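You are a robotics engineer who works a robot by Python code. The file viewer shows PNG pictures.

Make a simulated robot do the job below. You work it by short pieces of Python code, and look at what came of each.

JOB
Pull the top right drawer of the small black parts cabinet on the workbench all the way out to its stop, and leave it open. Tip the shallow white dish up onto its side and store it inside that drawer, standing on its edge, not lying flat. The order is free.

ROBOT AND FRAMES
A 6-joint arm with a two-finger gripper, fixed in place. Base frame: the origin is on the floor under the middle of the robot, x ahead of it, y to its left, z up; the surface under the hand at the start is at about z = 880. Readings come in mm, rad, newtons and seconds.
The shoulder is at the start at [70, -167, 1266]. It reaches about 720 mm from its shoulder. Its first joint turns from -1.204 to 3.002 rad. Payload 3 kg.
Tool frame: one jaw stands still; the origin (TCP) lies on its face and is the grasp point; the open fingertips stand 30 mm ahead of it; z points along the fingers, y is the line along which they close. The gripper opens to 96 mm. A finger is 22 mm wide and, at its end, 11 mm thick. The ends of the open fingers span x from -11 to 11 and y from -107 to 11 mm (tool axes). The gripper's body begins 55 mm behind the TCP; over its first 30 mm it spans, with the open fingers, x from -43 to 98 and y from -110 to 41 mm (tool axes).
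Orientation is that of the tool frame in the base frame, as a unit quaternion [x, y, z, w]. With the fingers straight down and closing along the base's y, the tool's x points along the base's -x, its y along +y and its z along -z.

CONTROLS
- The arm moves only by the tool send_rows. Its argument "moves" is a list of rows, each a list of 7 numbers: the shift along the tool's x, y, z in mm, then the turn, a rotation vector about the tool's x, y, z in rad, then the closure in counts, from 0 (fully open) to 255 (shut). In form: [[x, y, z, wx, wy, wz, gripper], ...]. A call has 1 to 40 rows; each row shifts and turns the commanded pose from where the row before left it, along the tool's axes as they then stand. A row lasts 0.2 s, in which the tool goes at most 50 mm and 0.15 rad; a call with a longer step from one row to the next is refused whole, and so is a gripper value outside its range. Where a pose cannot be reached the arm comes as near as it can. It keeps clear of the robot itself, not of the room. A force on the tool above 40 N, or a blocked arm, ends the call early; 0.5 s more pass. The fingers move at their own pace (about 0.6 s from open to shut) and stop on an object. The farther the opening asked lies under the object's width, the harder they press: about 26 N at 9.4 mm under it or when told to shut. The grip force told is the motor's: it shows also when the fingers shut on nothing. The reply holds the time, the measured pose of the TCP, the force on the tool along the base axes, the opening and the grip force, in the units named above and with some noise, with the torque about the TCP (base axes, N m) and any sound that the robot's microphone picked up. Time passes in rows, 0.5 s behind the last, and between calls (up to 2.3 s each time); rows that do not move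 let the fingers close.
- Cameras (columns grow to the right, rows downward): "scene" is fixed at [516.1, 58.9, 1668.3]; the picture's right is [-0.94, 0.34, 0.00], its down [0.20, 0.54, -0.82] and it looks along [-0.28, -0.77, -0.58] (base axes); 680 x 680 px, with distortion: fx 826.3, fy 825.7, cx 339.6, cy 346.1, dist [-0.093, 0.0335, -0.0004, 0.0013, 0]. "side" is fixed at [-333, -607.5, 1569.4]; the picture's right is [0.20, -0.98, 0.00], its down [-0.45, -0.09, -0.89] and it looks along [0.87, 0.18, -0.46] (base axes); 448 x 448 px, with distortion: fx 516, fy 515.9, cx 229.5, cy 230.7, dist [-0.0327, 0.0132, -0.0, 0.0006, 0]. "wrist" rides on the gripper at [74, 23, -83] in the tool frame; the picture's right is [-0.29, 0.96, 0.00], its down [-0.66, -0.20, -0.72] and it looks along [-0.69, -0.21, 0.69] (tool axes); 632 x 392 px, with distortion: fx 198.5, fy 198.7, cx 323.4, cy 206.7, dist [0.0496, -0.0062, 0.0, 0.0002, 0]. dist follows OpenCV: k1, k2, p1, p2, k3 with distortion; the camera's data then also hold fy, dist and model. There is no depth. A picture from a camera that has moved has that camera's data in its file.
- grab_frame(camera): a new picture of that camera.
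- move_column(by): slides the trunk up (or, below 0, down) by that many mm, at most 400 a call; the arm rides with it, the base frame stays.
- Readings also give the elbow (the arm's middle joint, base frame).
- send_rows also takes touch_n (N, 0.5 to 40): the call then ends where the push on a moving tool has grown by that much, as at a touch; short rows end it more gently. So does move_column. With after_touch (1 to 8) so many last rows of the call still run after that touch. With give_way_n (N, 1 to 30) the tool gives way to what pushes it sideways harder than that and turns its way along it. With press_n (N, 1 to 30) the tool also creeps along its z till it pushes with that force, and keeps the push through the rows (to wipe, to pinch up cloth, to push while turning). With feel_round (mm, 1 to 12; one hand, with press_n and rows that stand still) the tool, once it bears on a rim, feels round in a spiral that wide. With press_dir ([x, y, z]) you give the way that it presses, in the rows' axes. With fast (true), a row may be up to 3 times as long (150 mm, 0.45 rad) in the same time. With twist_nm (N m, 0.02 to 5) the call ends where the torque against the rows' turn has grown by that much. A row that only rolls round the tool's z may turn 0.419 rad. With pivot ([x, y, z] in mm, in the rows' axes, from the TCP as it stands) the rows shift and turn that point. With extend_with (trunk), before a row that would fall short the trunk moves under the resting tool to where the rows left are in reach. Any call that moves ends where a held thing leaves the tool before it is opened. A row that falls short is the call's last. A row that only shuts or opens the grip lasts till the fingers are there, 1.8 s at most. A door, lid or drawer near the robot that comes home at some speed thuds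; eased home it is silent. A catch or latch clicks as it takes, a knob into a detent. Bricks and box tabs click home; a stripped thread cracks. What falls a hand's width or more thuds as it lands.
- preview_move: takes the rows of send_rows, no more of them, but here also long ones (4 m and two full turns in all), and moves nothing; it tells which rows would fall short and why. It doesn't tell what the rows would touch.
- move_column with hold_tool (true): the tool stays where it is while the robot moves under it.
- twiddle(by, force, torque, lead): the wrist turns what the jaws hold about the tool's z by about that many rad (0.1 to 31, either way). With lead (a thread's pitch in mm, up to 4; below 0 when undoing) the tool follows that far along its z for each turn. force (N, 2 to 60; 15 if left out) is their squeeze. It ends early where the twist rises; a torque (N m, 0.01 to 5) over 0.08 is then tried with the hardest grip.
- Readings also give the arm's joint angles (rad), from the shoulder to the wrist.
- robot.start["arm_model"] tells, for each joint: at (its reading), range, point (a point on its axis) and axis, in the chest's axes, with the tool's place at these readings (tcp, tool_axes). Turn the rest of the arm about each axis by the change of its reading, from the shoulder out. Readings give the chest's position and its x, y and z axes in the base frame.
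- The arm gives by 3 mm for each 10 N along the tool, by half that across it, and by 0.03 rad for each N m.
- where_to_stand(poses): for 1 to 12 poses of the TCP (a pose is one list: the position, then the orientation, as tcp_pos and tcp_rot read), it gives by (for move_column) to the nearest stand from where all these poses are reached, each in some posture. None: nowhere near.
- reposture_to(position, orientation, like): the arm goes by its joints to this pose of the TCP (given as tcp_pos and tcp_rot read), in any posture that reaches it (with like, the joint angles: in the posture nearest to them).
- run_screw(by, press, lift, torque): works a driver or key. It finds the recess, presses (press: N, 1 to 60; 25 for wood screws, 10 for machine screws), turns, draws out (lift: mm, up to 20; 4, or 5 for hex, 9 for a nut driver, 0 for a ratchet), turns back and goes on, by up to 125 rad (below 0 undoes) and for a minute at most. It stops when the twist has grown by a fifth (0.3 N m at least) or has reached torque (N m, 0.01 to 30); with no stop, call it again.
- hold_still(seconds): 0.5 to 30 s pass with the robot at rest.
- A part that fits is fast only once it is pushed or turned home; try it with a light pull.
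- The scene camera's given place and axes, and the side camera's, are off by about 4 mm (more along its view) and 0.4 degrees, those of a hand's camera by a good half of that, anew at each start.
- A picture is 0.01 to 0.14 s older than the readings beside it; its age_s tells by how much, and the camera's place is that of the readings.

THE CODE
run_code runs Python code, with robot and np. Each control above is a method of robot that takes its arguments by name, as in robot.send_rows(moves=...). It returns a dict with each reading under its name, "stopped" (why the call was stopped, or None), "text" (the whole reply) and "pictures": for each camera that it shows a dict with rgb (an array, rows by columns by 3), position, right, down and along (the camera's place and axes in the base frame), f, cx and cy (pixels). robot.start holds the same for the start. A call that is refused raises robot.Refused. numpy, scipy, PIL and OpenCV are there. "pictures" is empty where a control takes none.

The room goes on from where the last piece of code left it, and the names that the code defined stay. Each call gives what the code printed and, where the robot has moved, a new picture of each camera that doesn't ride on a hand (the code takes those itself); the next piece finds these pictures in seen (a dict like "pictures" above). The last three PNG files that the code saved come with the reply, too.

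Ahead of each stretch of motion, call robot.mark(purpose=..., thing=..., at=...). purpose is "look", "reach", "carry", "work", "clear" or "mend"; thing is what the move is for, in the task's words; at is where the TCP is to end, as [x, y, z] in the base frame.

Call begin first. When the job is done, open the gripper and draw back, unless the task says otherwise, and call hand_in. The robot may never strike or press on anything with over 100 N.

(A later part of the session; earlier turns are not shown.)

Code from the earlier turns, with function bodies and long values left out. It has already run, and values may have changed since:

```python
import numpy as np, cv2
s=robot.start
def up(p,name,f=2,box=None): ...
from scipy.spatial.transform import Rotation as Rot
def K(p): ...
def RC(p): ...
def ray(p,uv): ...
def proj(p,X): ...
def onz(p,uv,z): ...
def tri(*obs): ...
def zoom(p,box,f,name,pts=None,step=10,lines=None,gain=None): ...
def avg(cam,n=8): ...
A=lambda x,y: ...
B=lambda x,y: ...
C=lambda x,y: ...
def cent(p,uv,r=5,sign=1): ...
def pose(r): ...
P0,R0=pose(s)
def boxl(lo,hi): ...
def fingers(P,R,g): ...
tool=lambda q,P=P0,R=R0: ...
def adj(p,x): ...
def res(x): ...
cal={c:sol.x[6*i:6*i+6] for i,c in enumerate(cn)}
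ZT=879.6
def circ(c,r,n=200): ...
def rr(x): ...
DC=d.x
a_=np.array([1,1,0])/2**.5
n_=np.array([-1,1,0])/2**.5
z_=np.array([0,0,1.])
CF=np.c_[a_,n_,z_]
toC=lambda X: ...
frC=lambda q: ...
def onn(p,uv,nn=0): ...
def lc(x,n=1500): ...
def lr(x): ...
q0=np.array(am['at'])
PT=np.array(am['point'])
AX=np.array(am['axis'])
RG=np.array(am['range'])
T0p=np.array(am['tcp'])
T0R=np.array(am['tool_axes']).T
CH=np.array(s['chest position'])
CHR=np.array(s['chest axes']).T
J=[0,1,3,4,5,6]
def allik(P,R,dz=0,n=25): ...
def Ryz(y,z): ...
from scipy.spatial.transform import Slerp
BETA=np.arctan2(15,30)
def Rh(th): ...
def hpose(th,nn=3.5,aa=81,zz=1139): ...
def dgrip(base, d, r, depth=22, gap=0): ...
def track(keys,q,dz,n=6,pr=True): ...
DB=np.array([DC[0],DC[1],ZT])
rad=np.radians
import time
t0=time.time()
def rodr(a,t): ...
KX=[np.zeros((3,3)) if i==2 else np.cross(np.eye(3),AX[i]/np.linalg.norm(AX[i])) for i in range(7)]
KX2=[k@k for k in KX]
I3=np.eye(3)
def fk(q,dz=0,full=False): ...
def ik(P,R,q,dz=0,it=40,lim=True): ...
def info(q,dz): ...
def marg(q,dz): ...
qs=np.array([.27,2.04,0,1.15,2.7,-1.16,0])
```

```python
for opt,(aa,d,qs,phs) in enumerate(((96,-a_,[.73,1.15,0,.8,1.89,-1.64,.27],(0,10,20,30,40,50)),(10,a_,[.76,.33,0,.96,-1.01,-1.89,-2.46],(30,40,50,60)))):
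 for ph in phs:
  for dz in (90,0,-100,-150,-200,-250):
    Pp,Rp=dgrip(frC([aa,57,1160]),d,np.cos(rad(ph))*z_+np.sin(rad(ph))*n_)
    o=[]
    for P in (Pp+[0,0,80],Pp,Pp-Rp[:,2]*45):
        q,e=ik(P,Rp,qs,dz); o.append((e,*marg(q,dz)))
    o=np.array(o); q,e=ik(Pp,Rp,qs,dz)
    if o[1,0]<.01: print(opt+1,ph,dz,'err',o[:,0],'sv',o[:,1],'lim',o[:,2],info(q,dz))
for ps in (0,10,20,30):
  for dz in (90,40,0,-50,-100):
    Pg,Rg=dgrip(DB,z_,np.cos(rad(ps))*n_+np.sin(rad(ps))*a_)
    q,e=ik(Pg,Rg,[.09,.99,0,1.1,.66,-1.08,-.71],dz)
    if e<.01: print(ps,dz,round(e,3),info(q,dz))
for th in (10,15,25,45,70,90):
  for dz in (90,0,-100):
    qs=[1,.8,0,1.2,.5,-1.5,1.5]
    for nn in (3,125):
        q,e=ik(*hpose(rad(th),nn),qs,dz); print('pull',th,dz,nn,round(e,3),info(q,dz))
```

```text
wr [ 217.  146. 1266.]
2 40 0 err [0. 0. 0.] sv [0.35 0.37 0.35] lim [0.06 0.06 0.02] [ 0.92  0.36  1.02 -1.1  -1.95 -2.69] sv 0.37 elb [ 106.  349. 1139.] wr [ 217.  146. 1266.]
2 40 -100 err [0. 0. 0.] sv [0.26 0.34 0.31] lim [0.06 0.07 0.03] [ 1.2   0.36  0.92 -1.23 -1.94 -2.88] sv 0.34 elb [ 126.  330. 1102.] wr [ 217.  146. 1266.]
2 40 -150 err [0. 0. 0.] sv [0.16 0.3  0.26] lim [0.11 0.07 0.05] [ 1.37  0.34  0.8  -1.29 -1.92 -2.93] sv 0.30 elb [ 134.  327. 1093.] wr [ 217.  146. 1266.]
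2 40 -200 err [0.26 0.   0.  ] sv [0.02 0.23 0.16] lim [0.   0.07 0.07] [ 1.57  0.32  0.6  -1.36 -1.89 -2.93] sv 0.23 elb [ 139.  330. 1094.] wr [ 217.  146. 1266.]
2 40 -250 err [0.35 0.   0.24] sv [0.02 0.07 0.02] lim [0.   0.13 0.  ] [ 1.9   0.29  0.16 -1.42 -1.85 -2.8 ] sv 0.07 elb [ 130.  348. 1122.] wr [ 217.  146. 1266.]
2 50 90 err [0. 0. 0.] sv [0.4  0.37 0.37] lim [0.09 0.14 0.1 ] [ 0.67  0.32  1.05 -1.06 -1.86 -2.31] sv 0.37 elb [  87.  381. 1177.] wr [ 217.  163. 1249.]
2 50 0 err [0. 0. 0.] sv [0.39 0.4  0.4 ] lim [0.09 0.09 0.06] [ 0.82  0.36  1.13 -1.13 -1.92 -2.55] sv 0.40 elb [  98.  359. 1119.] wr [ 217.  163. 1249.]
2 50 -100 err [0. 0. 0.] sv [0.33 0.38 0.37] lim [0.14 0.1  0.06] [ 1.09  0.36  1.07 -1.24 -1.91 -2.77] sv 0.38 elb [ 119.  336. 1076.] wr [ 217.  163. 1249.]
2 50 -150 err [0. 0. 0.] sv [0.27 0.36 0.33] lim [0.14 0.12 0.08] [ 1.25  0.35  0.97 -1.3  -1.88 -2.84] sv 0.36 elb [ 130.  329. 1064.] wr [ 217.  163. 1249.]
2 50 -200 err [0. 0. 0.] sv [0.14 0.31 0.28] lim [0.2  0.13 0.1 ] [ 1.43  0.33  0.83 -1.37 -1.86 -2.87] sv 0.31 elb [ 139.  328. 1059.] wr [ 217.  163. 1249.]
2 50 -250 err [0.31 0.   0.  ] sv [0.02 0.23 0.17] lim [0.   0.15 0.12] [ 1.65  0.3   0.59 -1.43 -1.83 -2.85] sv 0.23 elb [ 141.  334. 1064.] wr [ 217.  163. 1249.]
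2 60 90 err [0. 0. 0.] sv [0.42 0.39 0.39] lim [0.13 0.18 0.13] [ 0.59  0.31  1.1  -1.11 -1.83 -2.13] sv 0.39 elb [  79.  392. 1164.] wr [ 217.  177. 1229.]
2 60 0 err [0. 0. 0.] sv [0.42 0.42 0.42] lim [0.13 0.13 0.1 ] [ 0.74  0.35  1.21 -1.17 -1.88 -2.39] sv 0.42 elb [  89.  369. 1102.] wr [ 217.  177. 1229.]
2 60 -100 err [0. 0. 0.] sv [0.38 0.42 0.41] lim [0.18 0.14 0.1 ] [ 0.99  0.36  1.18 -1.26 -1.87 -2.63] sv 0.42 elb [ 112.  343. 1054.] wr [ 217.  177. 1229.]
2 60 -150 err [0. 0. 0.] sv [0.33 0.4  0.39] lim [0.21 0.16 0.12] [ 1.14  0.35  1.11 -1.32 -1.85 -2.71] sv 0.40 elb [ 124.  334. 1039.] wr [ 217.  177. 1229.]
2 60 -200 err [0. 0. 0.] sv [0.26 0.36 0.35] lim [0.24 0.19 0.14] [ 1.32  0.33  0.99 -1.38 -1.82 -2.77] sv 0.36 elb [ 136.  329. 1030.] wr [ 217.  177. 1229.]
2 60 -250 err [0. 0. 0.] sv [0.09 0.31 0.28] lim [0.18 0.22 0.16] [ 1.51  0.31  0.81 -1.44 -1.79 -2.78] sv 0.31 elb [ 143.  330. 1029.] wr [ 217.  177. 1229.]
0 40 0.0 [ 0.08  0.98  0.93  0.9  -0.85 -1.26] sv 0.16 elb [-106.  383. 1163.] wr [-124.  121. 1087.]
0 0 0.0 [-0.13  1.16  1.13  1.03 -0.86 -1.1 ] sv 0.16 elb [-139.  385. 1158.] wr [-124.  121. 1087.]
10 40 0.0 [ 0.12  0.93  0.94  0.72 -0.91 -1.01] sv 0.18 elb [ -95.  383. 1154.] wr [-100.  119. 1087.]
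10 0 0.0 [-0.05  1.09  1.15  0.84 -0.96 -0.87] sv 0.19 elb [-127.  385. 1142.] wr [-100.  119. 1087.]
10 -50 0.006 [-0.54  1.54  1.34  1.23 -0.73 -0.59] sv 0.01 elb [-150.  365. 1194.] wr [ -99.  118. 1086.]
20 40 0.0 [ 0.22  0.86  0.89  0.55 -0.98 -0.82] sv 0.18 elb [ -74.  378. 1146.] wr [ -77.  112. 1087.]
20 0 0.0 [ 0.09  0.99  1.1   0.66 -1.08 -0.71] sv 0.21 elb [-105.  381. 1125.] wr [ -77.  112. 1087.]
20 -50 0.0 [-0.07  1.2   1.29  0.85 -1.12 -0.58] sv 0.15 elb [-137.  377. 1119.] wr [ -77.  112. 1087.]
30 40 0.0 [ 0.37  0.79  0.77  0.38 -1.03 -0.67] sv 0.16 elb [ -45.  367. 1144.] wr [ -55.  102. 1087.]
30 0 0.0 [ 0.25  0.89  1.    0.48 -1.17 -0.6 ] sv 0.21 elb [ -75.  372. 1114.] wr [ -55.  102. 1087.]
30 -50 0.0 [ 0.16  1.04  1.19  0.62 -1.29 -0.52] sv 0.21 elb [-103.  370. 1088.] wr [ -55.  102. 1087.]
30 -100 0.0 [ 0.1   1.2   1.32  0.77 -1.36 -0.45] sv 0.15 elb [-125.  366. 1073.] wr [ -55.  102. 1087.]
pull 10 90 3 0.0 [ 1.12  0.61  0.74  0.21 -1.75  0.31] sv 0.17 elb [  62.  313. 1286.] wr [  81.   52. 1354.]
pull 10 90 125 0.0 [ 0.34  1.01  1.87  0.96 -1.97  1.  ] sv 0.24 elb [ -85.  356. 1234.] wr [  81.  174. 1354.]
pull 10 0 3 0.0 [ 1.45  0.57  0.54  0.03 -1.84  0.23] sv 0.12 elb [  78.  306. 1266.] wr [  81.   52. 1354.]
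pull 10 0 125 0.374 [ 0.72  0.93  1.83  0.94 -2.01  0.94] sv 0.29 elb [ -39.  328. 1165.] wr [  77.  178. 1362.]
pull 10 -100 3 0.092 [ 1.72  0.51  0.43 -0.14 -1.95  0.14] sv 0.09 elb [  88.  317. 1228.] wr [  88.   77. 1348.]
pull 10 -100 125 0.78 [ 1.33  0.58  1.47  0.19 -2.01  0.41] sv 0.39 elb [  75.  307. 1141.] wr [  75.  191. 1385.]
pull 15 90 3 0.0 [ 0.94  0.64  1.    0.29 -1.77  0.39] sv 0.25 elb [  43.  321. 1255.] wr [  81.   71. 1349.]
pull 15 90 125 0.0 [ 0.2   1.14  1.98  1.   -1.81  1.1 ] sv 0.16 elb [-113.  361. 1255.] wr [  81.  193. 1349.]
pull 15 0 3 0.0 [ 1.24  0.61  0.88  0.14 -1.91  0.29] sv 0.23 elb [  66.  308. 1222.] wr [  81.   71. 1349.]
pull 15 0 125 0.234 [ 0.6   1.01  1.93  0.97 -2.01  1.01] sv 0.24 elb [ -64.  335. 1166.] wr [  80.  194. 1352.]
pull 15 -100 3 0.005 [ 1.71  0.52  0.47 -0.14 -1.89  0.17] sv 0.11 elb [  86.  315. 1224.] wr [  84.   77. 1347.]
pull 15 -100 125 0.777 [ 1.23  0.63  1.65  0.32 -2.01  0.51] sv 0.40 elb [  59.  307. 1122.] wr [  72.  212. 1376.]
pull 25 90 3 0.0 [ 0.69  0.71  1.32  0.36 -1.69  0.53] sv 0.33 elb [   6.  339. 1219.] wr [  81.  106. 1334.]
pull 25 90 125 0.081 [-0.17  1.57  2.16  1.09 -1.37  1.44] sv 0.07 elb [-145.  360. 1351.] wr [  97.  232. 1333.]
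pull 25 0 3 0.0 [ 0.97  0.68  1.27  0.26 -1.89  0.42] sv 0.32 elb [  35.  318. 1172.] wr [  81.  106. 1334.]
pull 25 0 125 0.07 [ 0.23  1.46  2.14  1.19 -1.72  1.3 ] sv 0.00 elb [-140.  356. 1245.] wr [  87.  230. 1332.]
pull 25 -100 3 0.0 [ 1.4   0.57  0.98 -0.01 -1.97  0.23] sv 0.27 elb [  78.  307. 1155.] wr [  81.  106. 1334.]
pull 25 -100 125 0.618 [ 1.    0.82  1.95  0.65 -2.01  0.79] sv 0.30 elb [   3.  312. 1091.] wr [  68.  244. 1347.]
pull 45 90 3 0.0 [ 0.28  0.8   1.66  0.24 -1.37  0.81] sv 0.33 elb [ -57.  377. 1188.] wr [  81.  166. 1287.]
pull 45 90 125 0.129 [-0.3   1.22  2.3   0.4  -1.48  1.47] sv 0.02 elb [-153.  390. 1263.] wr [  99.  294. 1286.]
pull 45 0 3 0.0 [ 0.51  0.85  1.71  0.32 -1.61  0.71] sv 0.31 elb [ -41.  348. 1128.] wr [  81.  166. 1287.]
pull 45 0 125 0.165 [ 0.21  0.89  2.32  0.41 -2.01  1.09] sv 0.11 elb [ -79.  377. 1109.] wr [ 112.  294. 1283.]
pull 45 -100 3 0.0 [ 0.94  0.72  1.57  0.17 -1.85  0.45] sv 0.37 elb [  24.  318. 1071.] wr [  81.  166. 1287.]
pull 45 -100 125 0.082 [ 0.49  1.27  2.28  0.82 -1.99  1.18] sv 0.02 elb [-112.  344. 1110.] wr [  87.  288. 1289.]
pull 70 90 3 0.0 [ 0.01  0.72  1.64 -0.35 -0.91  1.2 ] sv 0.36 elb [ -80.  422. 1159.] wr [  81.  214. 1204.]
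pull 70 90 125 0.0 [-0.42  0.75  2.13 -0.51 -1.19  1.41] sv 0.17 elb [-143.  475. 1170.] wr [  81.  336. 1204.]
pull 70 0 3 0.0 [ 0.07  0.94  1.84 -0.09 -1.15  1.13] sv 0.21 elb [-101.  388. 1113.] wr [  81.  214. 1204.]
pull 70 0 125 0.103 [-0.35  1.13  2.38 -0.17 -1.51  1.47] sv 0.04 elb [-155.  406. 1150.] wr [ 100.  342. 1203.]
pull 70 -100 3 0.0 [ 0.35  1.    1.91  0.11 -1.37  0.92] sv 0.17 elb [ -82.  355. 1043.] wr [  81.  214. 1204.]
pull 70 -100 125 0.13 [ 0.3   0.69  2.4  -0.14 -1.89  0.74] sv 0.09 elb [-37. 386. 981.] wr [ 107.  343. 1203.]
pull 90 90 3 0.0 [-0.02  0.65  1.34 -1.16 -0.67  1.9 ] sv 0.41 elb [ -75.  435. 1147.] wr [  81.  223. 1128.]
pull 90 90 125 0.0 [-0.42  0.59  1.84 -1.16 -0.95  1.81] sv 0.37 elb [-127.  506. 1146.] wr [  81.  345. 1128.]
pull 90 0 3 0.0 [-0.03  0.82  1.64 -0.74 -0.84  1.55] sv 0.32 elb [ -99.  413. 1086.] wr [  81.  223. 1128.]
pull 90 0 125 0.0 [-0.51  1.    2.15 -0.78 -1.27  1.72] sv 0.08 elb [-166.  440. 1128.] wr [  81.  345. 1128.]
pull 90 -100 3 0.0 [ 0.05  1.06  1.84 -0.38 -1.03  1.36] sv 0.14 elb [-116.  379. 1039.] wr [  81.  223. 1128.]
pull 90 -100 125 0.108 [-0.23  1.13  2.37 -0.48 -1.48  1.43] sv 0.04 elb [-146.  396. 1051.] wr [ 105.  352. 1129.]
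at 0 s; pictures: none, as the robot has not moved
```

```python
for qs in ([.73,1.15,0,.8,1.89,-1.64,.27],[.1,2.1,0,1.0,-.2,1.3,2.9]):
 for ph in (0,10,20,30,40):
  for dz in (90,0,-50,-100,-150,-200):
    Pp,Rp=dgrip(frC([96,57,1160]),-a_,np.cos(rad(ph))*z_+np.sin(rad(ph))*n_)
    o=[]
    for P in (Pp+[0,0,80],Pp,Pp-Rp[:,2]*35):
        q,e=ik(P,Rp,qs,dz,lim=qs[1]<2); o.append((e,*marg(q,dz)))
    o=np.array(o); q,e=ik(Pp,Rp,qs,dz,lim=qs[1]<2)
    if o[1,0]<.01: print(ph,dz,'err',o[:,0],'sv',o[:,1],'lim',o[:,2],info(q,dz))
```

```text
0 90 err [0. 0. 0.] sv [0.12 0.11 0.06] lim [0.25 0.37 0.24] [ 0.73  1.16  0.8   1.89 -1.64  0.27] sv 0.11 elb [ -84.  330. 1295.] wr [-111.   57. 1299.]
0 0 err [0. 0. 0.] sv [0.05 0.12 0.06] lim [0.   0.23 0.07] [ 1.    1.17  0.85  1.76 -1.78  0.48] sv 0.12 elb [ -77.  322. 1233.] wr [-111.   57. 1299.]
0 -50 err [0.11 0.   0.05] sv [0.04 0.1  0.05] lim [0.   0.08 0.  ] [ 1.32  1.08  0.76  1.52 -1.93  0.53] sv 0.10 elb [ -53.  311. 1212.] wr [-111.   57. 1299.]
10 90 err [0. 0. 0.] sv [0.11 0.13 0.09] lim [0.58 0.56 0.46] [ 0.29  1.37  1.05  2.3  -1.32  0.11] sv 0.13 elb [-131.  353. 1313.] wr [-111.   81. 1296.]
10 0 err [0. 0. 0.] sv [0.15 0.11 0.09] lim [0.22 0.55 0.45] [ 0.55  1.41  1.1   2.18 -1.45  0.34] sv 0.11 elb [-130.  349. 1245.] wr [-111.   81. 1296.]
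10 -50 err [0. 0. 0.] sv [0.13 0.14 0.12] lim [0.01 0.36 0.23] [ 0.88  1.3   1.08  1.93 -1.65  0.49] sv 0.14 elb [-107.  335. 1193.] wr [-111.   81. 1296.]
10 -100 err [0.07 0.   0.01] sv [0.08 0.15 0.11] lim [0.   0.13 0.  ] [ 1.28  1.15  0.97  1.61 -1.87  0.57] sv 0.15 elb [ -69.  316. 1161.] wr [-111.   81. 1296.]
20 -100 err [0. 0. 0.] sv [0.16 0.12 0.1 ] lim [0.   0.45 0.33] [ 0.88  1.39  1.21  1.98 -1.56  0.47] sv 0.12 elb [-123.  344. 1157.] wr [-111.  104. 1290.]
20 -150 err [0.1 0.  0. ] sv [0.01 0.17 0.14] lim [0.   0.14 0.01] [ 1.36  1.14  1.08  1.57 -1.87  0.55] sv 0.17 elb [ -68.  316. 1121.] wr [-111.  104. 1290.]
30 -150 err [0.02 0.   0.  ] sv [0.17 0.12 0.1 ] lim [0.   0.46 0.36] [ 0.98  1.4   1.29  1.92 -1.55  0.44] sv 0.12 elb [-124.  345. 1114.] wr [-111.  126. 1280.]
30 -200 err [0.07 0.   0.01] sv [0.09 0.19 0.17] lim [0.  0.1 0. ] [ 1.51  1.09  1.12  1.46 -1.9   0.49] sv 0.19 elb [ -57.  313. 1086.] wr [-111.  126. 1280.]
40 -200 err [0.02 0.   0.  ] sv [0.16 0.15 0.13] lim [0.   0.39 0.3 ] [ 1.18  1.32  1.33  1.76 -1.61  0.41] sv 0.15 elb [-109.  335. 1067.] wr [-111.  146. 1266.]
0 90 err [0. 0. 0.] sv [0.1  0.1  0.03] lim [ 0.19 -0.08 -0.23] [-1.24  1.96  0.68  0.72  1.5   2.59] sv 0.10 elb [ -78.  320. 1363.] wr [-111.   57. 1298.]
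0 0 err [0.06 0.   0.03] sv [0.03 0.1  0.03] lim [-0.02  0.17 -0.11] [-0.89  1.93  0.63  0.44  1.55  2.83] sv 0.10 elb [ -88.  327. 1303.] wr [-111.   57. 1298.]
0 -50 err [0.12 0.   0.05] sv [0.1  0.05 0.05] lim [-0.07  0.06  0.09] [-0.89  1.99  0.48  0.47  1.66  2.94] sv 0.05 elb [ -77.  324. 1262.] wr [-111.   57. 1298.]
10 90 err [0. 0. 0.] sv [0.13 0.14 0.11] lim [0.23 0.09 0.12] [ 0.47  1.15  0.6  -1.08  1.53  2.92] sv 0.14 elb [ -96.  343. 1273.] wr [-111.   81. 1296.]
10 0 err [0. 0. 0.] sv [0.14 0.13 0.11] lim [0.08 0.2  0.18] [-0.46  1.75  0.87  0.02  1.33  2.8 ] sv 0.13 elb [-129.  349. 1296.] wr [-111.   81. 1296.]
10 -50 err [0. 0. 0.] sv [0.09 0.14 0.11] lim [0.03 0.11 0.11] [-0.41  1.83  0.8   0.02  1.4   2.89] sv 0.14 elb [-121.  348. 1266.] wr [-111.   81. 1296.]
10 -100 err [0.09 0.   0.  ] sv [0.1  0.13 0.06] lim [-0.    0.06  0.07] [-0.46  1.94  0.68  0.13  1.51  2.95] sv 0.13 elb [-105.  344. 1238.] wr [-111.   81. 1296.]
10 -150 err [0.21 0.   0.14] sv [0.05 0.   0.04] lim [-0.08 -0.01  0.02] [-0.76  2.08  0.3   0.43  1.74  3.01] sv 0.00 elb [ -64.  326. 1190.] wr [-111.   81. 1296.]
20 90 err [0.03 0.   0.08] sv [0.04 0.05 0.1 ] lim [0.07 0.32 0.23] [-0.12  1.36  0.94 -0.48  1.19  2.68] sv 0.05 elb [-145.  368. 1298.] wr [-111.  104. 1290.]
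20 -50 err [0. 0. 0.] sv [0.16 0.08 0.02] lim [ 0.07  0.05 -0.01] [ 0.07  1.59  0.93 -0.49  1.32  2.95] sv 0.08 elb [-145.  360. 1223.] wr [-111.  104. 1290.]
20 -100 err [0. 0. 0.] sv [0.12 0.15 0.13] lim [0.06 0.07 0.06] [-0.08  1.78  0.88 -0.25  1.35  2.93] sv 0.15 elb [-138.  360. 1217.] wr [-111.  104. 1290.]
20 -150 err [0.08 0.   0.  ] sv [0.13 0.16 0.12] lim [0.04 0.07 0.08] [-0.22  1.93  0.75 -0.05  1.44  2.94] sv 0.16 elb [-119.  358. 1201.] wr [-111.  104. 1290.]
20 -200 err [0.19 0.   0.06] sv [0.03 0.06 0.14] lim [-0.01  0.05 -0.14] [-0.47  2.09  0.45  0.23  1.63  2.95] sv 0.06 elb [ -80.  344. 1170.] wr [-111.  104. 1290.]
30 -150 err [0. 0. 0.] sv [0.13 0.16 0.14] lim [0.12 0.07 0.06] [ 0.12  1.78  0.93 -0.39  1.31  2.93] sv 0.16 elb [-145.  368. 1172.] wr [-111.  126. 1280.]
30 -200 err [0.14 0.   0.  ] sv [0.01 0.17 0.14] lim [0.1  0.11 0.11] [-0.08  1.97  0.79 -0.12  1.38  2.89] sv 0.17 elb [-124.  368. 1165.] wr [-111.  126. 1280.]
40 -200 err [0. 0. 0.] sv [0.13 0.18 0.17] lim [0.2  0.13 0.12] [ 0.21  1.82  0.96 -0.42  1.26  2.87] sv 0.18 elb [-149.  375. 1135.] wr [-111.  146. 1266.]
at 0 s; pictures: none, as the robot has not moved
```

```python
def mkrows(P,R,keys,vmax=40,wmax=.12,g0=0):
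    rows=[];g=g0
    for k in keys:
        P1,R1,g1=k[:3]; v=k[3] if len(k)>3 else vmax
        ang=np.linalg.norm(Rot.from_matrix(R.T@R1).as_rotvec())
        n=max(1,int(np.ceil(max(np.linalg.norm(P1-P)/v,ang/wmax)-1e-6)))
        sl=Slerp([0,1],Rot.from_matrix([R,R1]));Pa=P.copy();ga=g
        for t in np.linspace(0,1,n+1)[1:]:
            Pn=Pa+(P1-Pa)*t;Rn=sl(t).as_matrix(); g=ga+(g1-ga)*t
            rows.append([*map(float,R.T@(Pn-P)),*map(float,Rot.from_matrix(R.T@Rn).as_rotvec()),int(round(g))]);P,R=Pn,Rn
    return rows
th=rad(15)
Pg,Rg=dgrip(DB,z_,np.cos(rad(15))*n_+np.sin(rad(15))*a_)
Pp,Rp=dgrip(frC([96,57,1160]),-a_,np.cos(rad(8))*z_+np.sin(rad(8))*n_)
keys=[(*hpose(th,15,84,1180),0),(*hpose(th),0),(*hpose(th,135),0),(*hpose(th,140,84,1200),0),(Pg+[0,0,260],Rg,0),(Pg+[0,0,60],Rg,0),(Pg,Rg,0)]
pv=robot.preview_move(moves=mkrows(P0,R0,keys,1000,10)); print(pv)
def jl(qa,qb,dz):
    for t in np.linspace(0,1,9):
        p,r,pts,axs=fk(qa+(qb-qa)*t,dz,True); print('tip',toC(p+r@[0,0,30]).round(),'tip2',toC(p+r@[0,-80,30]).round(),'wr',toC(pts[5]).round(),'elb',toC(pts[3]).round(),'z',r[:,2]@CF)
qb,e=ik(*hpose(rad(15),40,84,1240),[.94,.64,0,1,.3,-1.77,.39],0); print(qb,e); jl(q0,qb,0)
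qa,e=ik(*hpose(th,135,84,1200),[0,2.2,0,1.9,2,-1.25,1.1],0)
qb,e=ik(Pg+[0,0,60]+20*a_,Rg,[.09,.99,0,1.1,.66,-1.08,-.71],0); print(qa,qb,e); jl(qa,qb,0)
```

```text
{'stopped': None, 'text': "would fall short: row 5, 6, 7 (row 5: the arm can't take that pose from this posture; short by 113.0 mm and 0.646 rad; another posture of the arm reaches the last pose; with extend_with the robot looks for a place from which the rows are in reach)", 'would fall short': "row 5, 6, 7 (row 5: the arm can't take that pose from this posture; short by 113.0 mm and 0.646 rad; another posture of the arm reaches the last pose; with extend_with the robot looks for a place from which the rows are in reach)", 'pictures': {}}
[ 1.48  0.55  0.    0.92 -0.02 -2.01  0.24] 0.178821757305227
tip [  23.  326. 1309.] tip2 [ -33.  269. 1309.] wr [  24.  326. 1529.] elb [-163.  506. 1446.] z [-0. -0. -1.]
tip [   2.  251. 1338.] tip2 [ -57.  198. 1341.] wr [ -30.  300. 1549.] elb [-185.  470. 1400.] z [ 0.15 -0.22 -0.96]
tip [ -26.  183. 1354.] tip2 [ -91.  137. 1356.] wr [ -81.  270. 1549.] elb [-188.  431. 1354.] z [ 0.25 -0.39 -0.88]
tip [ -51.  123. 1352.] tip2 [-122.   86. 1348.] wr [-118.  234. 1530.] elb [-173.  392. 1312.] z [ 0.3  -0.5  -0.81]
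tip [ -63.   72. 1330.] tip2 [-138.   46. 1319.] wr [-131.  194. 1500.] elb [-140.  356. 1279.] z [ 0.31 -0.55 -0.77]
tip [ -53.   34. 1297.] tip2 [-129.   17. 1281.] wr [-115.  156. 1469.] elb [ -94.  327. 1257.] z [ 0.28 -0.55 -0.78]
tip [ -19.   11. 1265.] tip2 [ -97.    3. 1248.] wr [ -71.  124. 1447.] elb [ -38.  308. 1249.] z [ 0.24 -0.51 -0.83]
tip [  32.    7. 1247.] tip2 [ -47.    4. 1234.] wr [  -2.  105. 1441.] elb [  23.  301. 1255.] z [ 0.16 -0.45 -0.88]
tip [  92.   21. 1250.] tip2 [  12.   20. 1247.] wr [  84.  108. 1452.] elb [  85.  308. 1272.] z [ 0.04 -0.4  -0.92]
[ 0.    2.25  0.    1.9   1.99 -1.25  1.1 ] [-0.15  1.28  0.    1.36  0.92 -1.08 -0.59] 2.32489607398046e-05
tip [  84.  146. 1197.] tip2 [   4.  146. 1197.] wr [  84.  203. 1410.] elb [-104.  402. 1432.] z [-0.   -0.26 -0.97]
tip [  74.  112. 1185.] tip2 [  -5.   98. 1186.] wr [  65.  179. 1394.] elb [-115.  386. 1405.] z [ 0.04 -0.31 -0.95]
tip [  59.   81. 1167.] tip2 [ -16.   55. 1172.] wr [  45.  158. 1373.] elb [-124.  374. 1376.] z [ 0.06 -0.35 -0.93]
tip [  40.   54. 1144.] tip2 [ -31.   17. 1154.] wr [  24.  140. 1346.] elb [-132.  365. 1346.] z [ 0.07 -0.39 -0.92]
tip [  16.   33. 1115.] tip2 [ -47.  -13. 1132.] wr [   3.  125. 1314.] elb [-139.  360. 1314.] z [ 0.06 -0.42 -0.91]
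tip [ -10.   18. 1081.] tip2 [ -65.  -35. 1105.] wr [ -17.  115. 1278.] elb [-143.  359. 1282.] z [ 0.03 -0.44 -0.9 ]
tip [ -38.   10. 1041.] tip2 [ -83.  -49. 1071.] wr [ -36.  109. 1237.] elb [-146.  361. 1250.] z [-0.01 -0.45 -0.89]
tip [-66.  11. 997.] tip2 [ -99.  -53. 1031.] wr [ -54.  110. 1193.] elb [-146.  366. 1217.] z [-0.06 -0.45 -0.89]
tip [-94.  21. 950.] tip2 [-113.  -48.  986.] wr [ -69.  116. 1147.] elb [-145.  376. 1186.] z [-0.12 -0.43 -0.89]
at 0 s; pictures: scene, side
```

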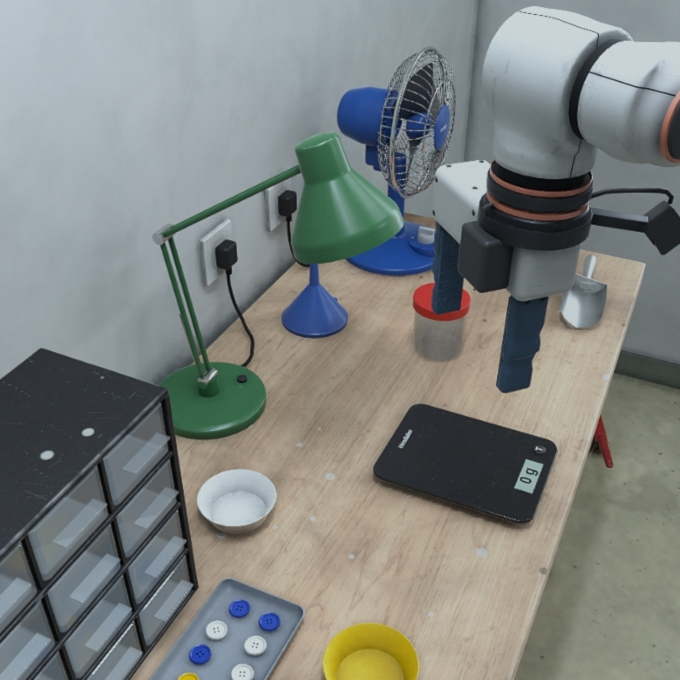

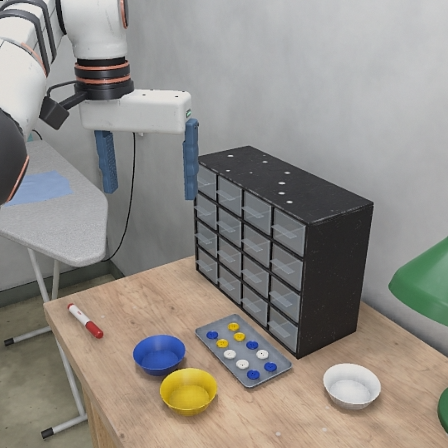

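```python
from scipy.interpolate import PchipInterpolator
from scipy.spatial.transform import RotationSpline
cnt=lambda w:int(round((96-w)/96*255))
def smooth(P,R,g,keys,v=32,w=.11):
    Ps=[P]+[k[0] for k in keys];Rs=[R]+[k[1] for k in keys];gs=[g]+[k[2] for k in keys]
    d=[max(np.linalg.norm(Ps[i+1]-Ps[i])/v,Rot.from_matrix(Rs[i].T@Rs[i+1]).magnitude()/w,1e-3) for i in range(len(keys))]
    T=np.r_[0,np.cumsum(d)]; fp=PchipInterpolator(T,toC(np.array(Ps))); fr=Slerp(T,Rot.from_matrix(Rs))
    n=int(np.ceil(T[-1]))+2; sp=np.minimum(1,np.minimum(np.arange(n)+1,n-np.arange(n))/3); ts=np.minimum(np.cumsum(sp)/sp.sum()*T[-1],T[-1])
    return [(frC(fp(t)),fr(t).as_matrix(),np.interp(t,T,gs)) for t in ts]
def torows(P,R,path):
    rows=[]
    for Pn,Rn,g in path:
        rows.append([*map(float,R.T@(Pn-P)),*map(float,Rot.from_matrix(R.T@Rn).as_rotvec()),int(round(g))]);P,R=Pn,Rn
    return rows
last=s;G=0
def rep(r):
    global last
    last=r; print(r['text']); P,R=pose(r); print('cab tcp',toC(P),'tip',toC(P+R@[0,0,30]),'F',np.array(r['wrist_force'])@CF)
def go(keys,v=32,w=.11,dry=False,**kw):
    global G
    P,R=pose(last); rows=torows(P,R,smooth(P,R,G,keys,v,w))
    pv=robot.preview_move(moves=rows)
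    if dry or 'row ' in str(pv.get('would fall short','')): print(len(rows),'PREVIEW',pv['text']); return
    r=robot.send_rows(moves=rows,**kw); G=rows[-1][6]; rep(r); return r
th=rad(17)
for nn in (3,120,140):
    q,e=ik(*hpose(th,nn),[-.5,2.3,0,1.4,2.2,-1.1,.8],0); print(round(e,3),info(q,0))
Pa,Ra=hpose(th,20,85,1170)
robot.mark(purpose='reach',thing='top right drawer handle',at=list(map(float,Pa)))
r=go([(Pa,Ra,cnt(68))])
W1r=avg('wrist',5); W1=adj(W1r,cal['w']); SC1=adj(avg('scene',4),cal['sc']); SD1=adj(avg('side',4),cal['sd'])
tab=[frC([[25,1,1143],[25,15.5,1143],[80,15.5,1143],[80,1,1143],[25,1,1143]])]
L=tab+fingers(*pose(last),last['grip_width'])
zoom(W1,(190,100,390,260),6,'a.png',lines=L); zoom(SC1,(70,350,230,500),7,'b.png',lines=L); zoom(SD1,(235,170,325,260),11,'c.png',lines=L)
```

```text
0.0 [-0.74  2.49  1.1   2.47 -0.97  0.56] sv 0.26 elb [  21.  338. 1401.] wr [  81.   78. 1346.]
0.0 [-0.03  1.97  1.98  1.65 -1.28  1.23] sv 0.20 elb [-128.  372. 1368.] wr [  81.  195. 1346.]
0.0 [ 0.13  1.76  2.08  1.51 -1.51  1.29] sv 0.10 elb [-146.  367. 1318.] wr [  81.  215. 1346.]
t: 3.8
tcp_pos: [487.4, -491.2, 1194.9]
tcp_rot: [0.377, 0.914, -0.056, 0.137]
wrist_force: [-1.0, -0.2, 0.2]
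torque: [0.03, -0.02, -0.01]
grip_width: 68.9
grip_force: 0.0
joint angles: [-0.581, 2.491, 0.0, 1.243, 2.391, -1.016, 0.658]
elbow: [210.5, -326.8, 1426.5]
joints allow a turn about the tool's z of: [2.269, -3.665]
trunk travel left (down, up): [-843.0, 97.0]
chest position: [1.3, -3.1, 1265.8]
chest axes: [[1.0, 0.0, -0.0007], [0.0, 1.0, 0.0026], [0.0007, -0.0026, 1.0]]
cab tcp [  87.68   39.32 1194.9 ] tip [  87.74   30.53 1166.22] F [-0.85  0.57  0.2 ]
at 4 s; pictures: scene, side, a.png, b.png, c.png
```

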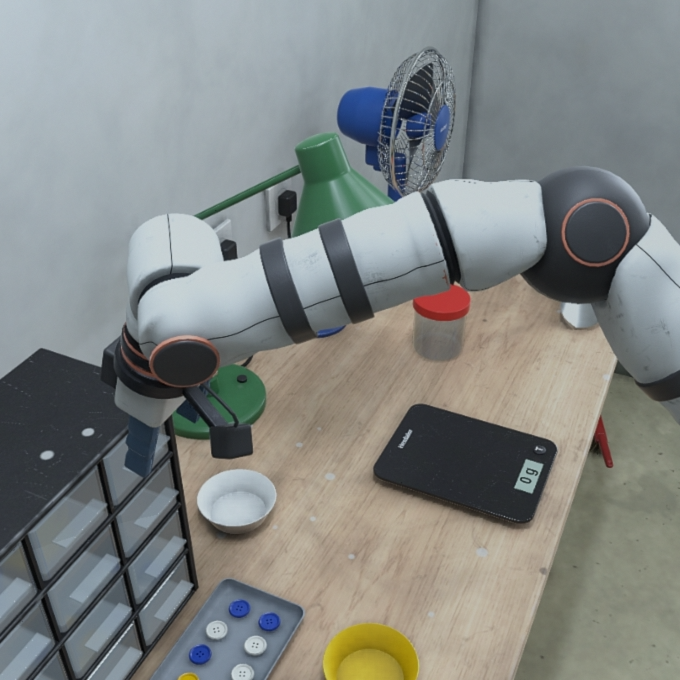

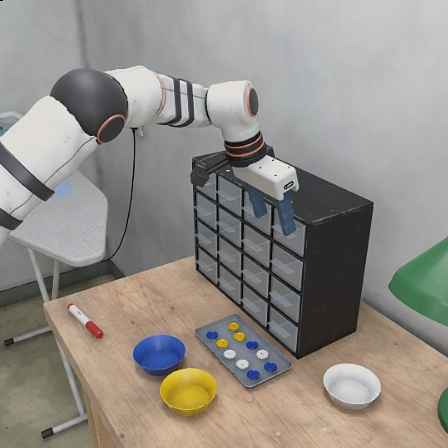

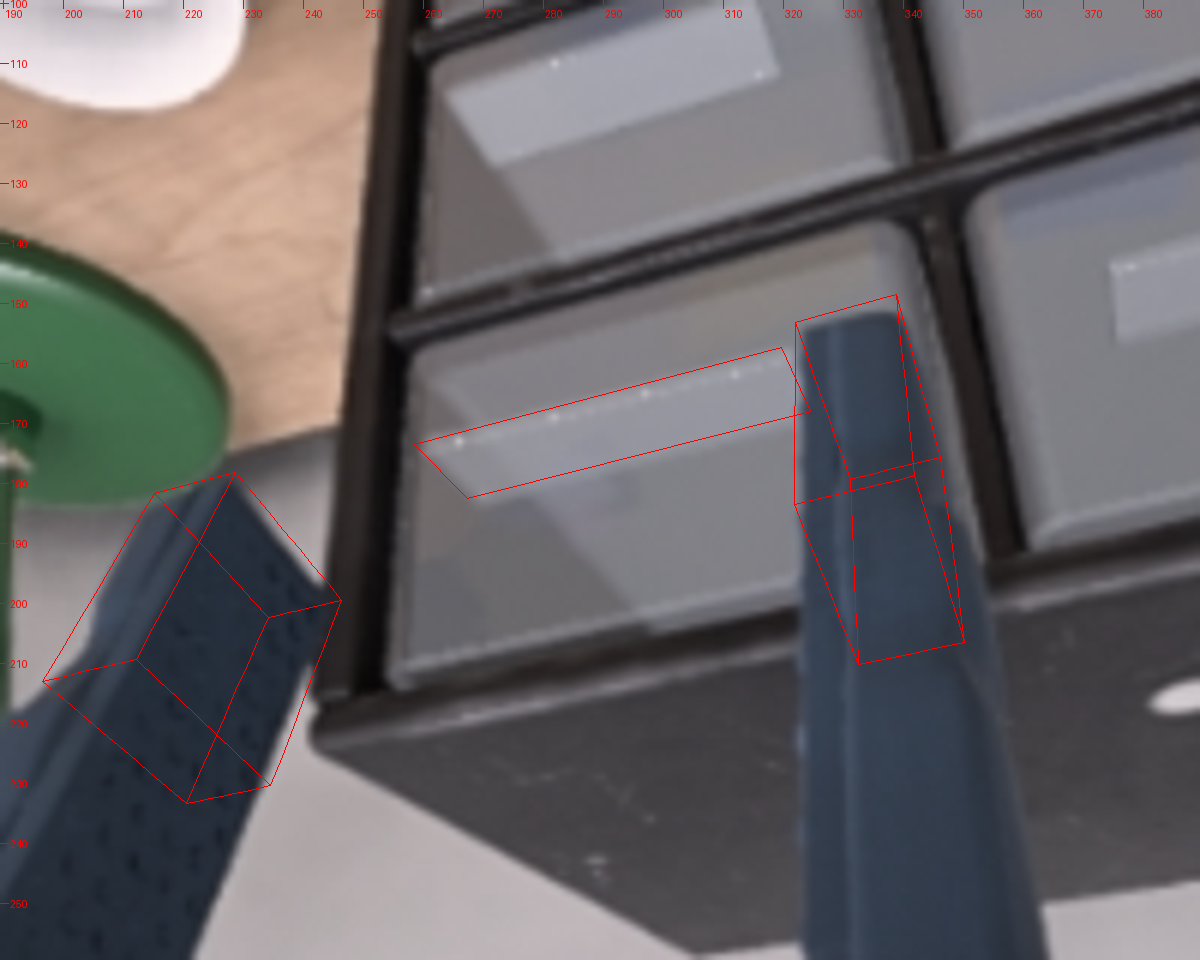

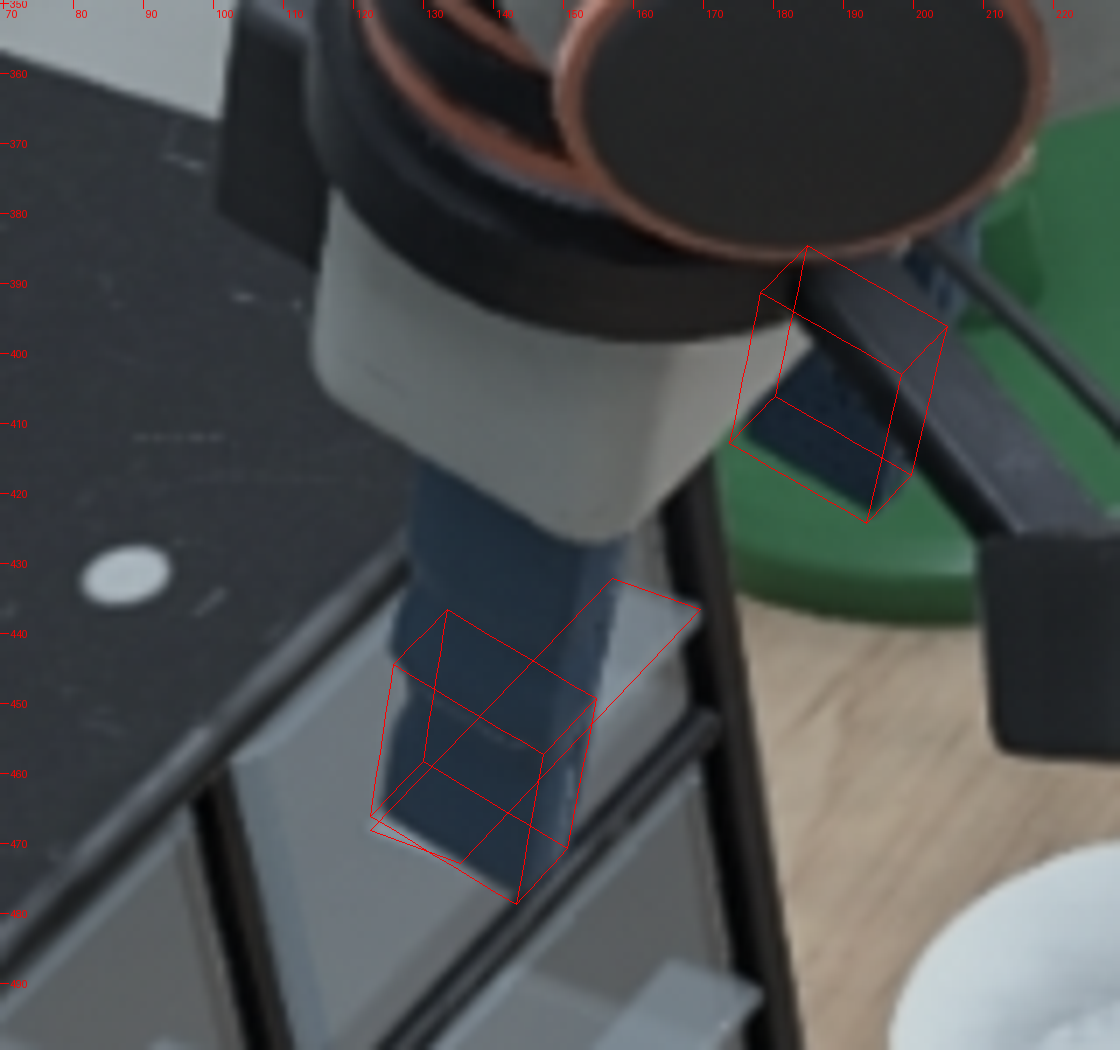

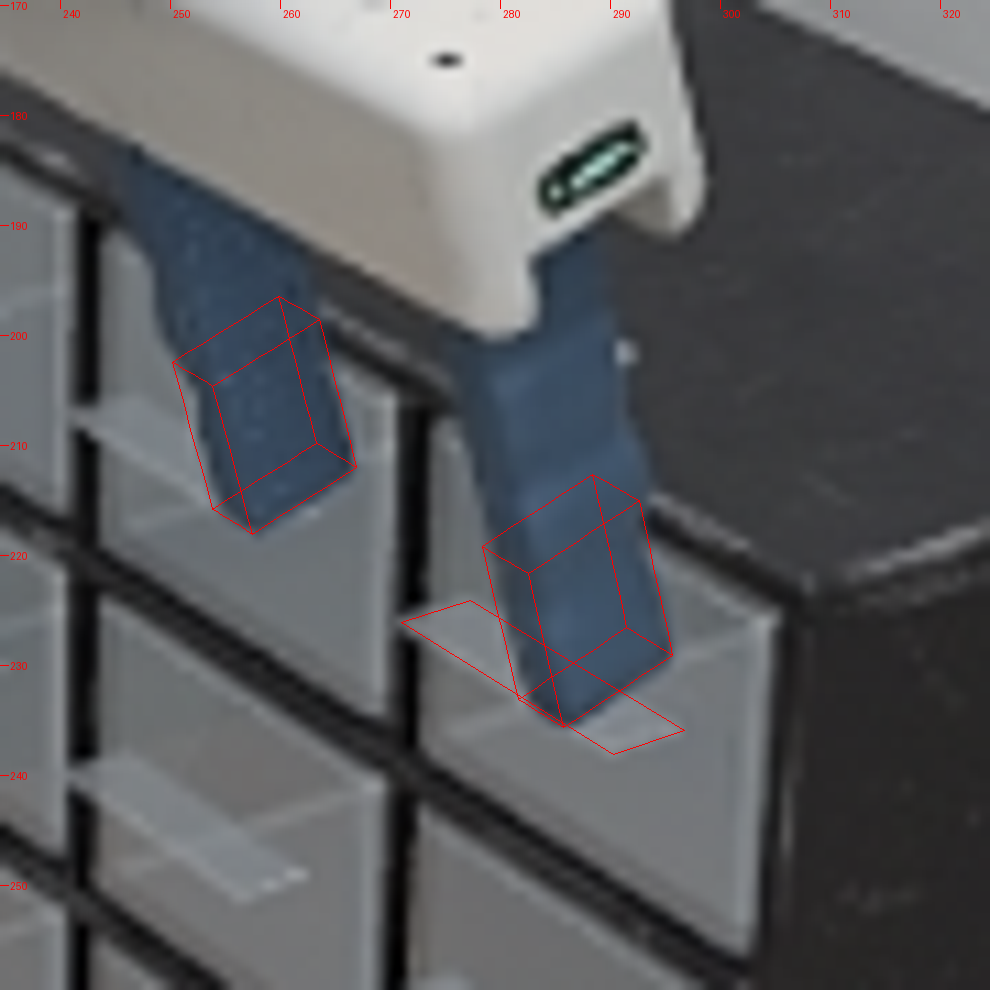

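```python
Pb,Rb=hpose(th,3.0,80.6,1136)
robot.mark(purpose='reach',thing='top right drawer handle',at=list(map(float,Pb)))
r=go([(*hpose(th,5,83.5,1141),G),(Pb,Rb,cnt(62))],v=12)
print(r['stopped'])
if not r['stopped'] and np.linalg.norm(r['wrist_force'])<6:
    G=cnt(44); r=robot.send_rows(moves=[[0,0,0,0,0,0,G]]*3); rep(r)
W1=adj(avg('wrist',3),cal['w'])
zoom(W1,(190,100,390,260),6,'a.png',lines=tab)
```

```text
t: 5.2
tcp_pos: [496.3, -507.4, 1162.8]
tcp_rot: [0.379, 0.914, -0.054, 0.137]
wrist_force: [2.8, 3.6, 2.8]
torque: [0.02, -0.07, 0.07]
grip_width: 62.2
grip_force: 0.1
joint angles: [-0.716, 2.478, 0.0, 1.131, 2.457, -0.967, 0.581]
elbow: [227.9, -327.5, 1404.5]
joints allow a turn about the tool's z of: [2.443, -3.491]
trunk travel left (down, up): [-843.0, 97.0]
chest position: [1.7, -2.4, 1265.2]
chest axes: [[1.0, 0.0005, -0.0012], [-0.0005, 1.0, 0.001], [0.0012, -0.001, 1.0]]
cab tcp [  82.52   21.57 1162.8 ] tip [  82.67   12.83 1134.1 ] F [4.53 0.57 2.8 ]
None
t: 6.2
tcp_pos: [496.0, -507.3, 1162.3]
tcp_rot: [0.378, 0.914, -0.058, 0.138]
wrist_force: [3.2, 2.4, 3.6]
mean force: [2.71, 3.63, 2.91]
torque: [0.06, -0.05, 0.03]
grip_width: 55.2
grip_force: 26.1
joint angles: [-0.705, 2.477, 0.0, 1.15, 2.438, -0.958, 0.595]
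elbow: [225.1, -328.0, 1405.0]
joints allow a turn about the tool's z of: [2.443, -3.491]
trunk travel left (down, up): [-843.0, 97.0]
chest position: [2.0, -2.6, 1265.2]
chest axes: [[1.0, 0.0001, -0.0014], [-0.0001, 1.0, 0.0011], [0.0014, -0.0011, 1.0]]
cab tcp [  82.38   21.85 1162.3 ] tip [  82.34   12.97 1133.64] F [ 3.96 -0.57  3.6 ]
at 6 s; pictures: scene, side, a.png
```

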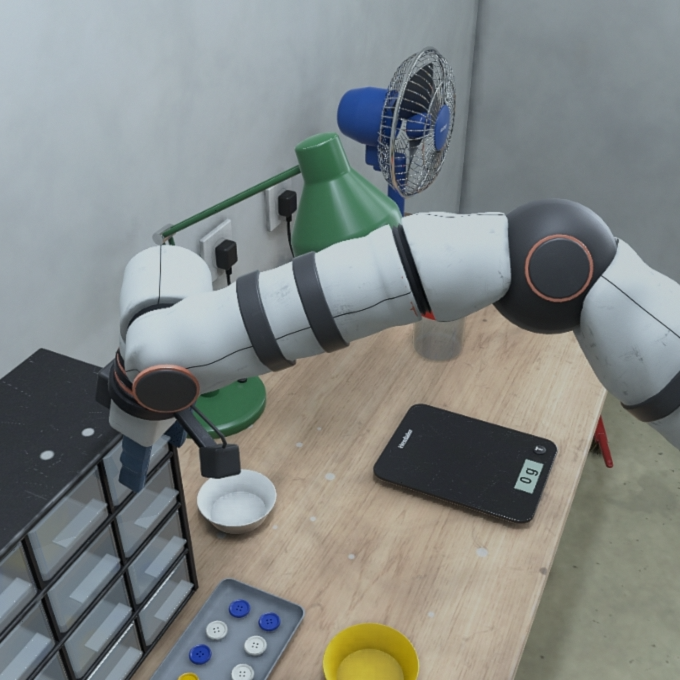

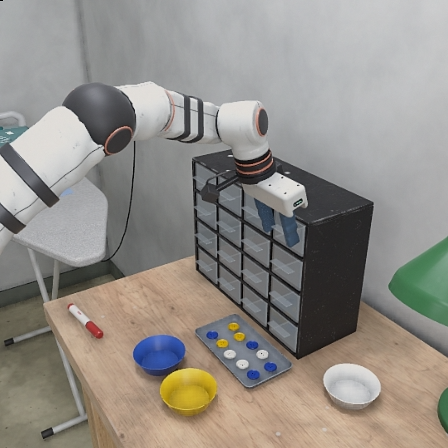

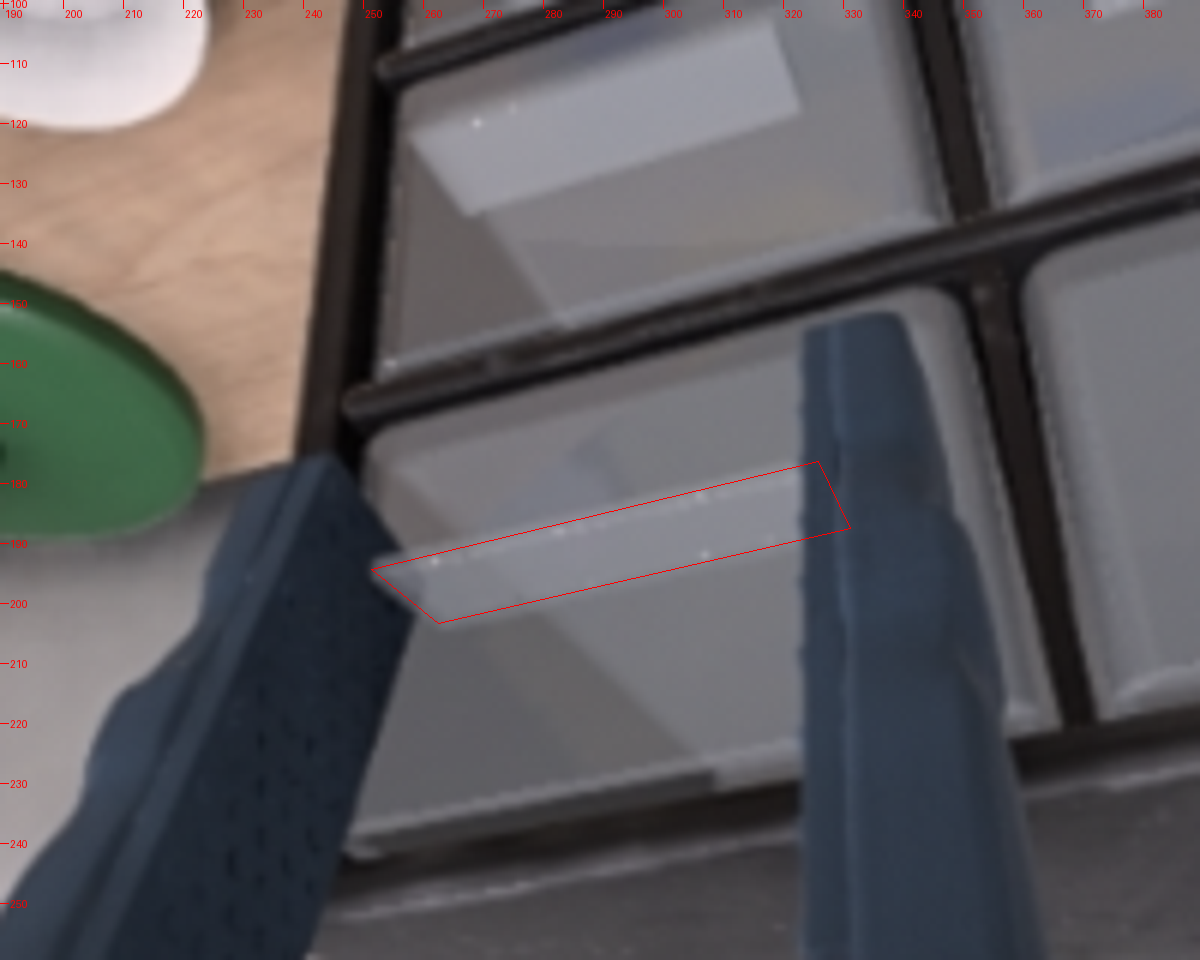

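```python
P,R=pose(last); Pstart=P.copy()
robot.mark(purpose='work',thing='top right drawer',at=list(map(float,P+n_*120)))
d=R.T@n_
rows=[[*map(float,d*x),0,0,0,G] for x in [2,3]+[5]*16]
r=robot.send_rows(moves=rows,give_way_n=3,touch_n=10); rep(r); print(r['stopped'])
if not r['stopped']:
    P,R=pose(last); d=R.T@n_
    r=robot.send_rows(moves=[[*map(float,d*1.4),0,0,0,G]]*40,give_way_n=3,touch_n=3); rep(r); print(r['stopped'])
print('travel',(pose(last)[0]-Pstart)@CF)
W1=adj(avg('wrist',3),cal['w']); up(W1,'a.png',2)
```

```text
t: 10.2
tcp_pos: [435.1, -446.2, 1162.8]
tcp_rot: [0.38, 0.913, -0.061, 0.139]
wrist_force: [2.1, 0.3, -4.2]
torque: [-0.29, 0.29, -0.09]
grip_width: 55.2
grip_force: 26.1
joint angles: [-0.209, 2.182, 0.0, 1.831, 1.817, -1.077, 1.138]
elbow: [130.1, -379.1, 1406.8]
joints allow a turn about the tool's z of: [1.745, -4.014]
trunk travel left (down, up): [-843.0, 97.0]
chest position: [0.4, -4.6, 1266.9]
chest axes: [[1.0, 0.0, -0.0005], [0.0, 1.0, 0.0037], [0.0005, -0.0037, 1.0]]
cab tcp [  82.52  108.12 1162.8 ] tip [  82.32   99.12 1134.18] F [ 1.7  -1.27 -4.2 ]
None
t: 11.0
tcp_pos: [434.9, -445.3, 1162.4]
tcp_rot: [0.38, 0.913, -0.061, 0.139]
wrist_force: [-0.3, -0.1, -1.8]
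torque: [-0.05, 0.05, -0.01]
grip_width: 55.2
grip_force: 25.4
joint angles: [-0.206, 2.173, 0.0, 1.833, 1.812, -1.08, 1.138]
elbow: [126.8, -382.2, 1408.3]
joints allow a turn about the tool's z of: [1.745, -4.014]
trunk travel left (down, up): [-843.0, 97.0]
chest position: [1.3, -3.4, 1266.7]
chest axes: [[1.0, 0.0001, -0.0004], [-0.0001, 1.0, 0.0028], [0.0004, -0.0028, 1.0]]
stopped in row 2: the force on the tool changed by as much as was asked; the commanded pose now lies on the row's line, as far along as the tool got
cab tcp [  83.01  108.89 1162.4 ] tip [  82.81   99.9  1133.78] F [-0.28  0.14 -1.8 ]
stopped in row 2: the force on the tool changed by as much as was asked; the commanded pose now lies on the row's line, as far along as the tool got
travel [ 0.64 87.04  0.1 ]
at 11 s; pictures: scene, side, a.png
```

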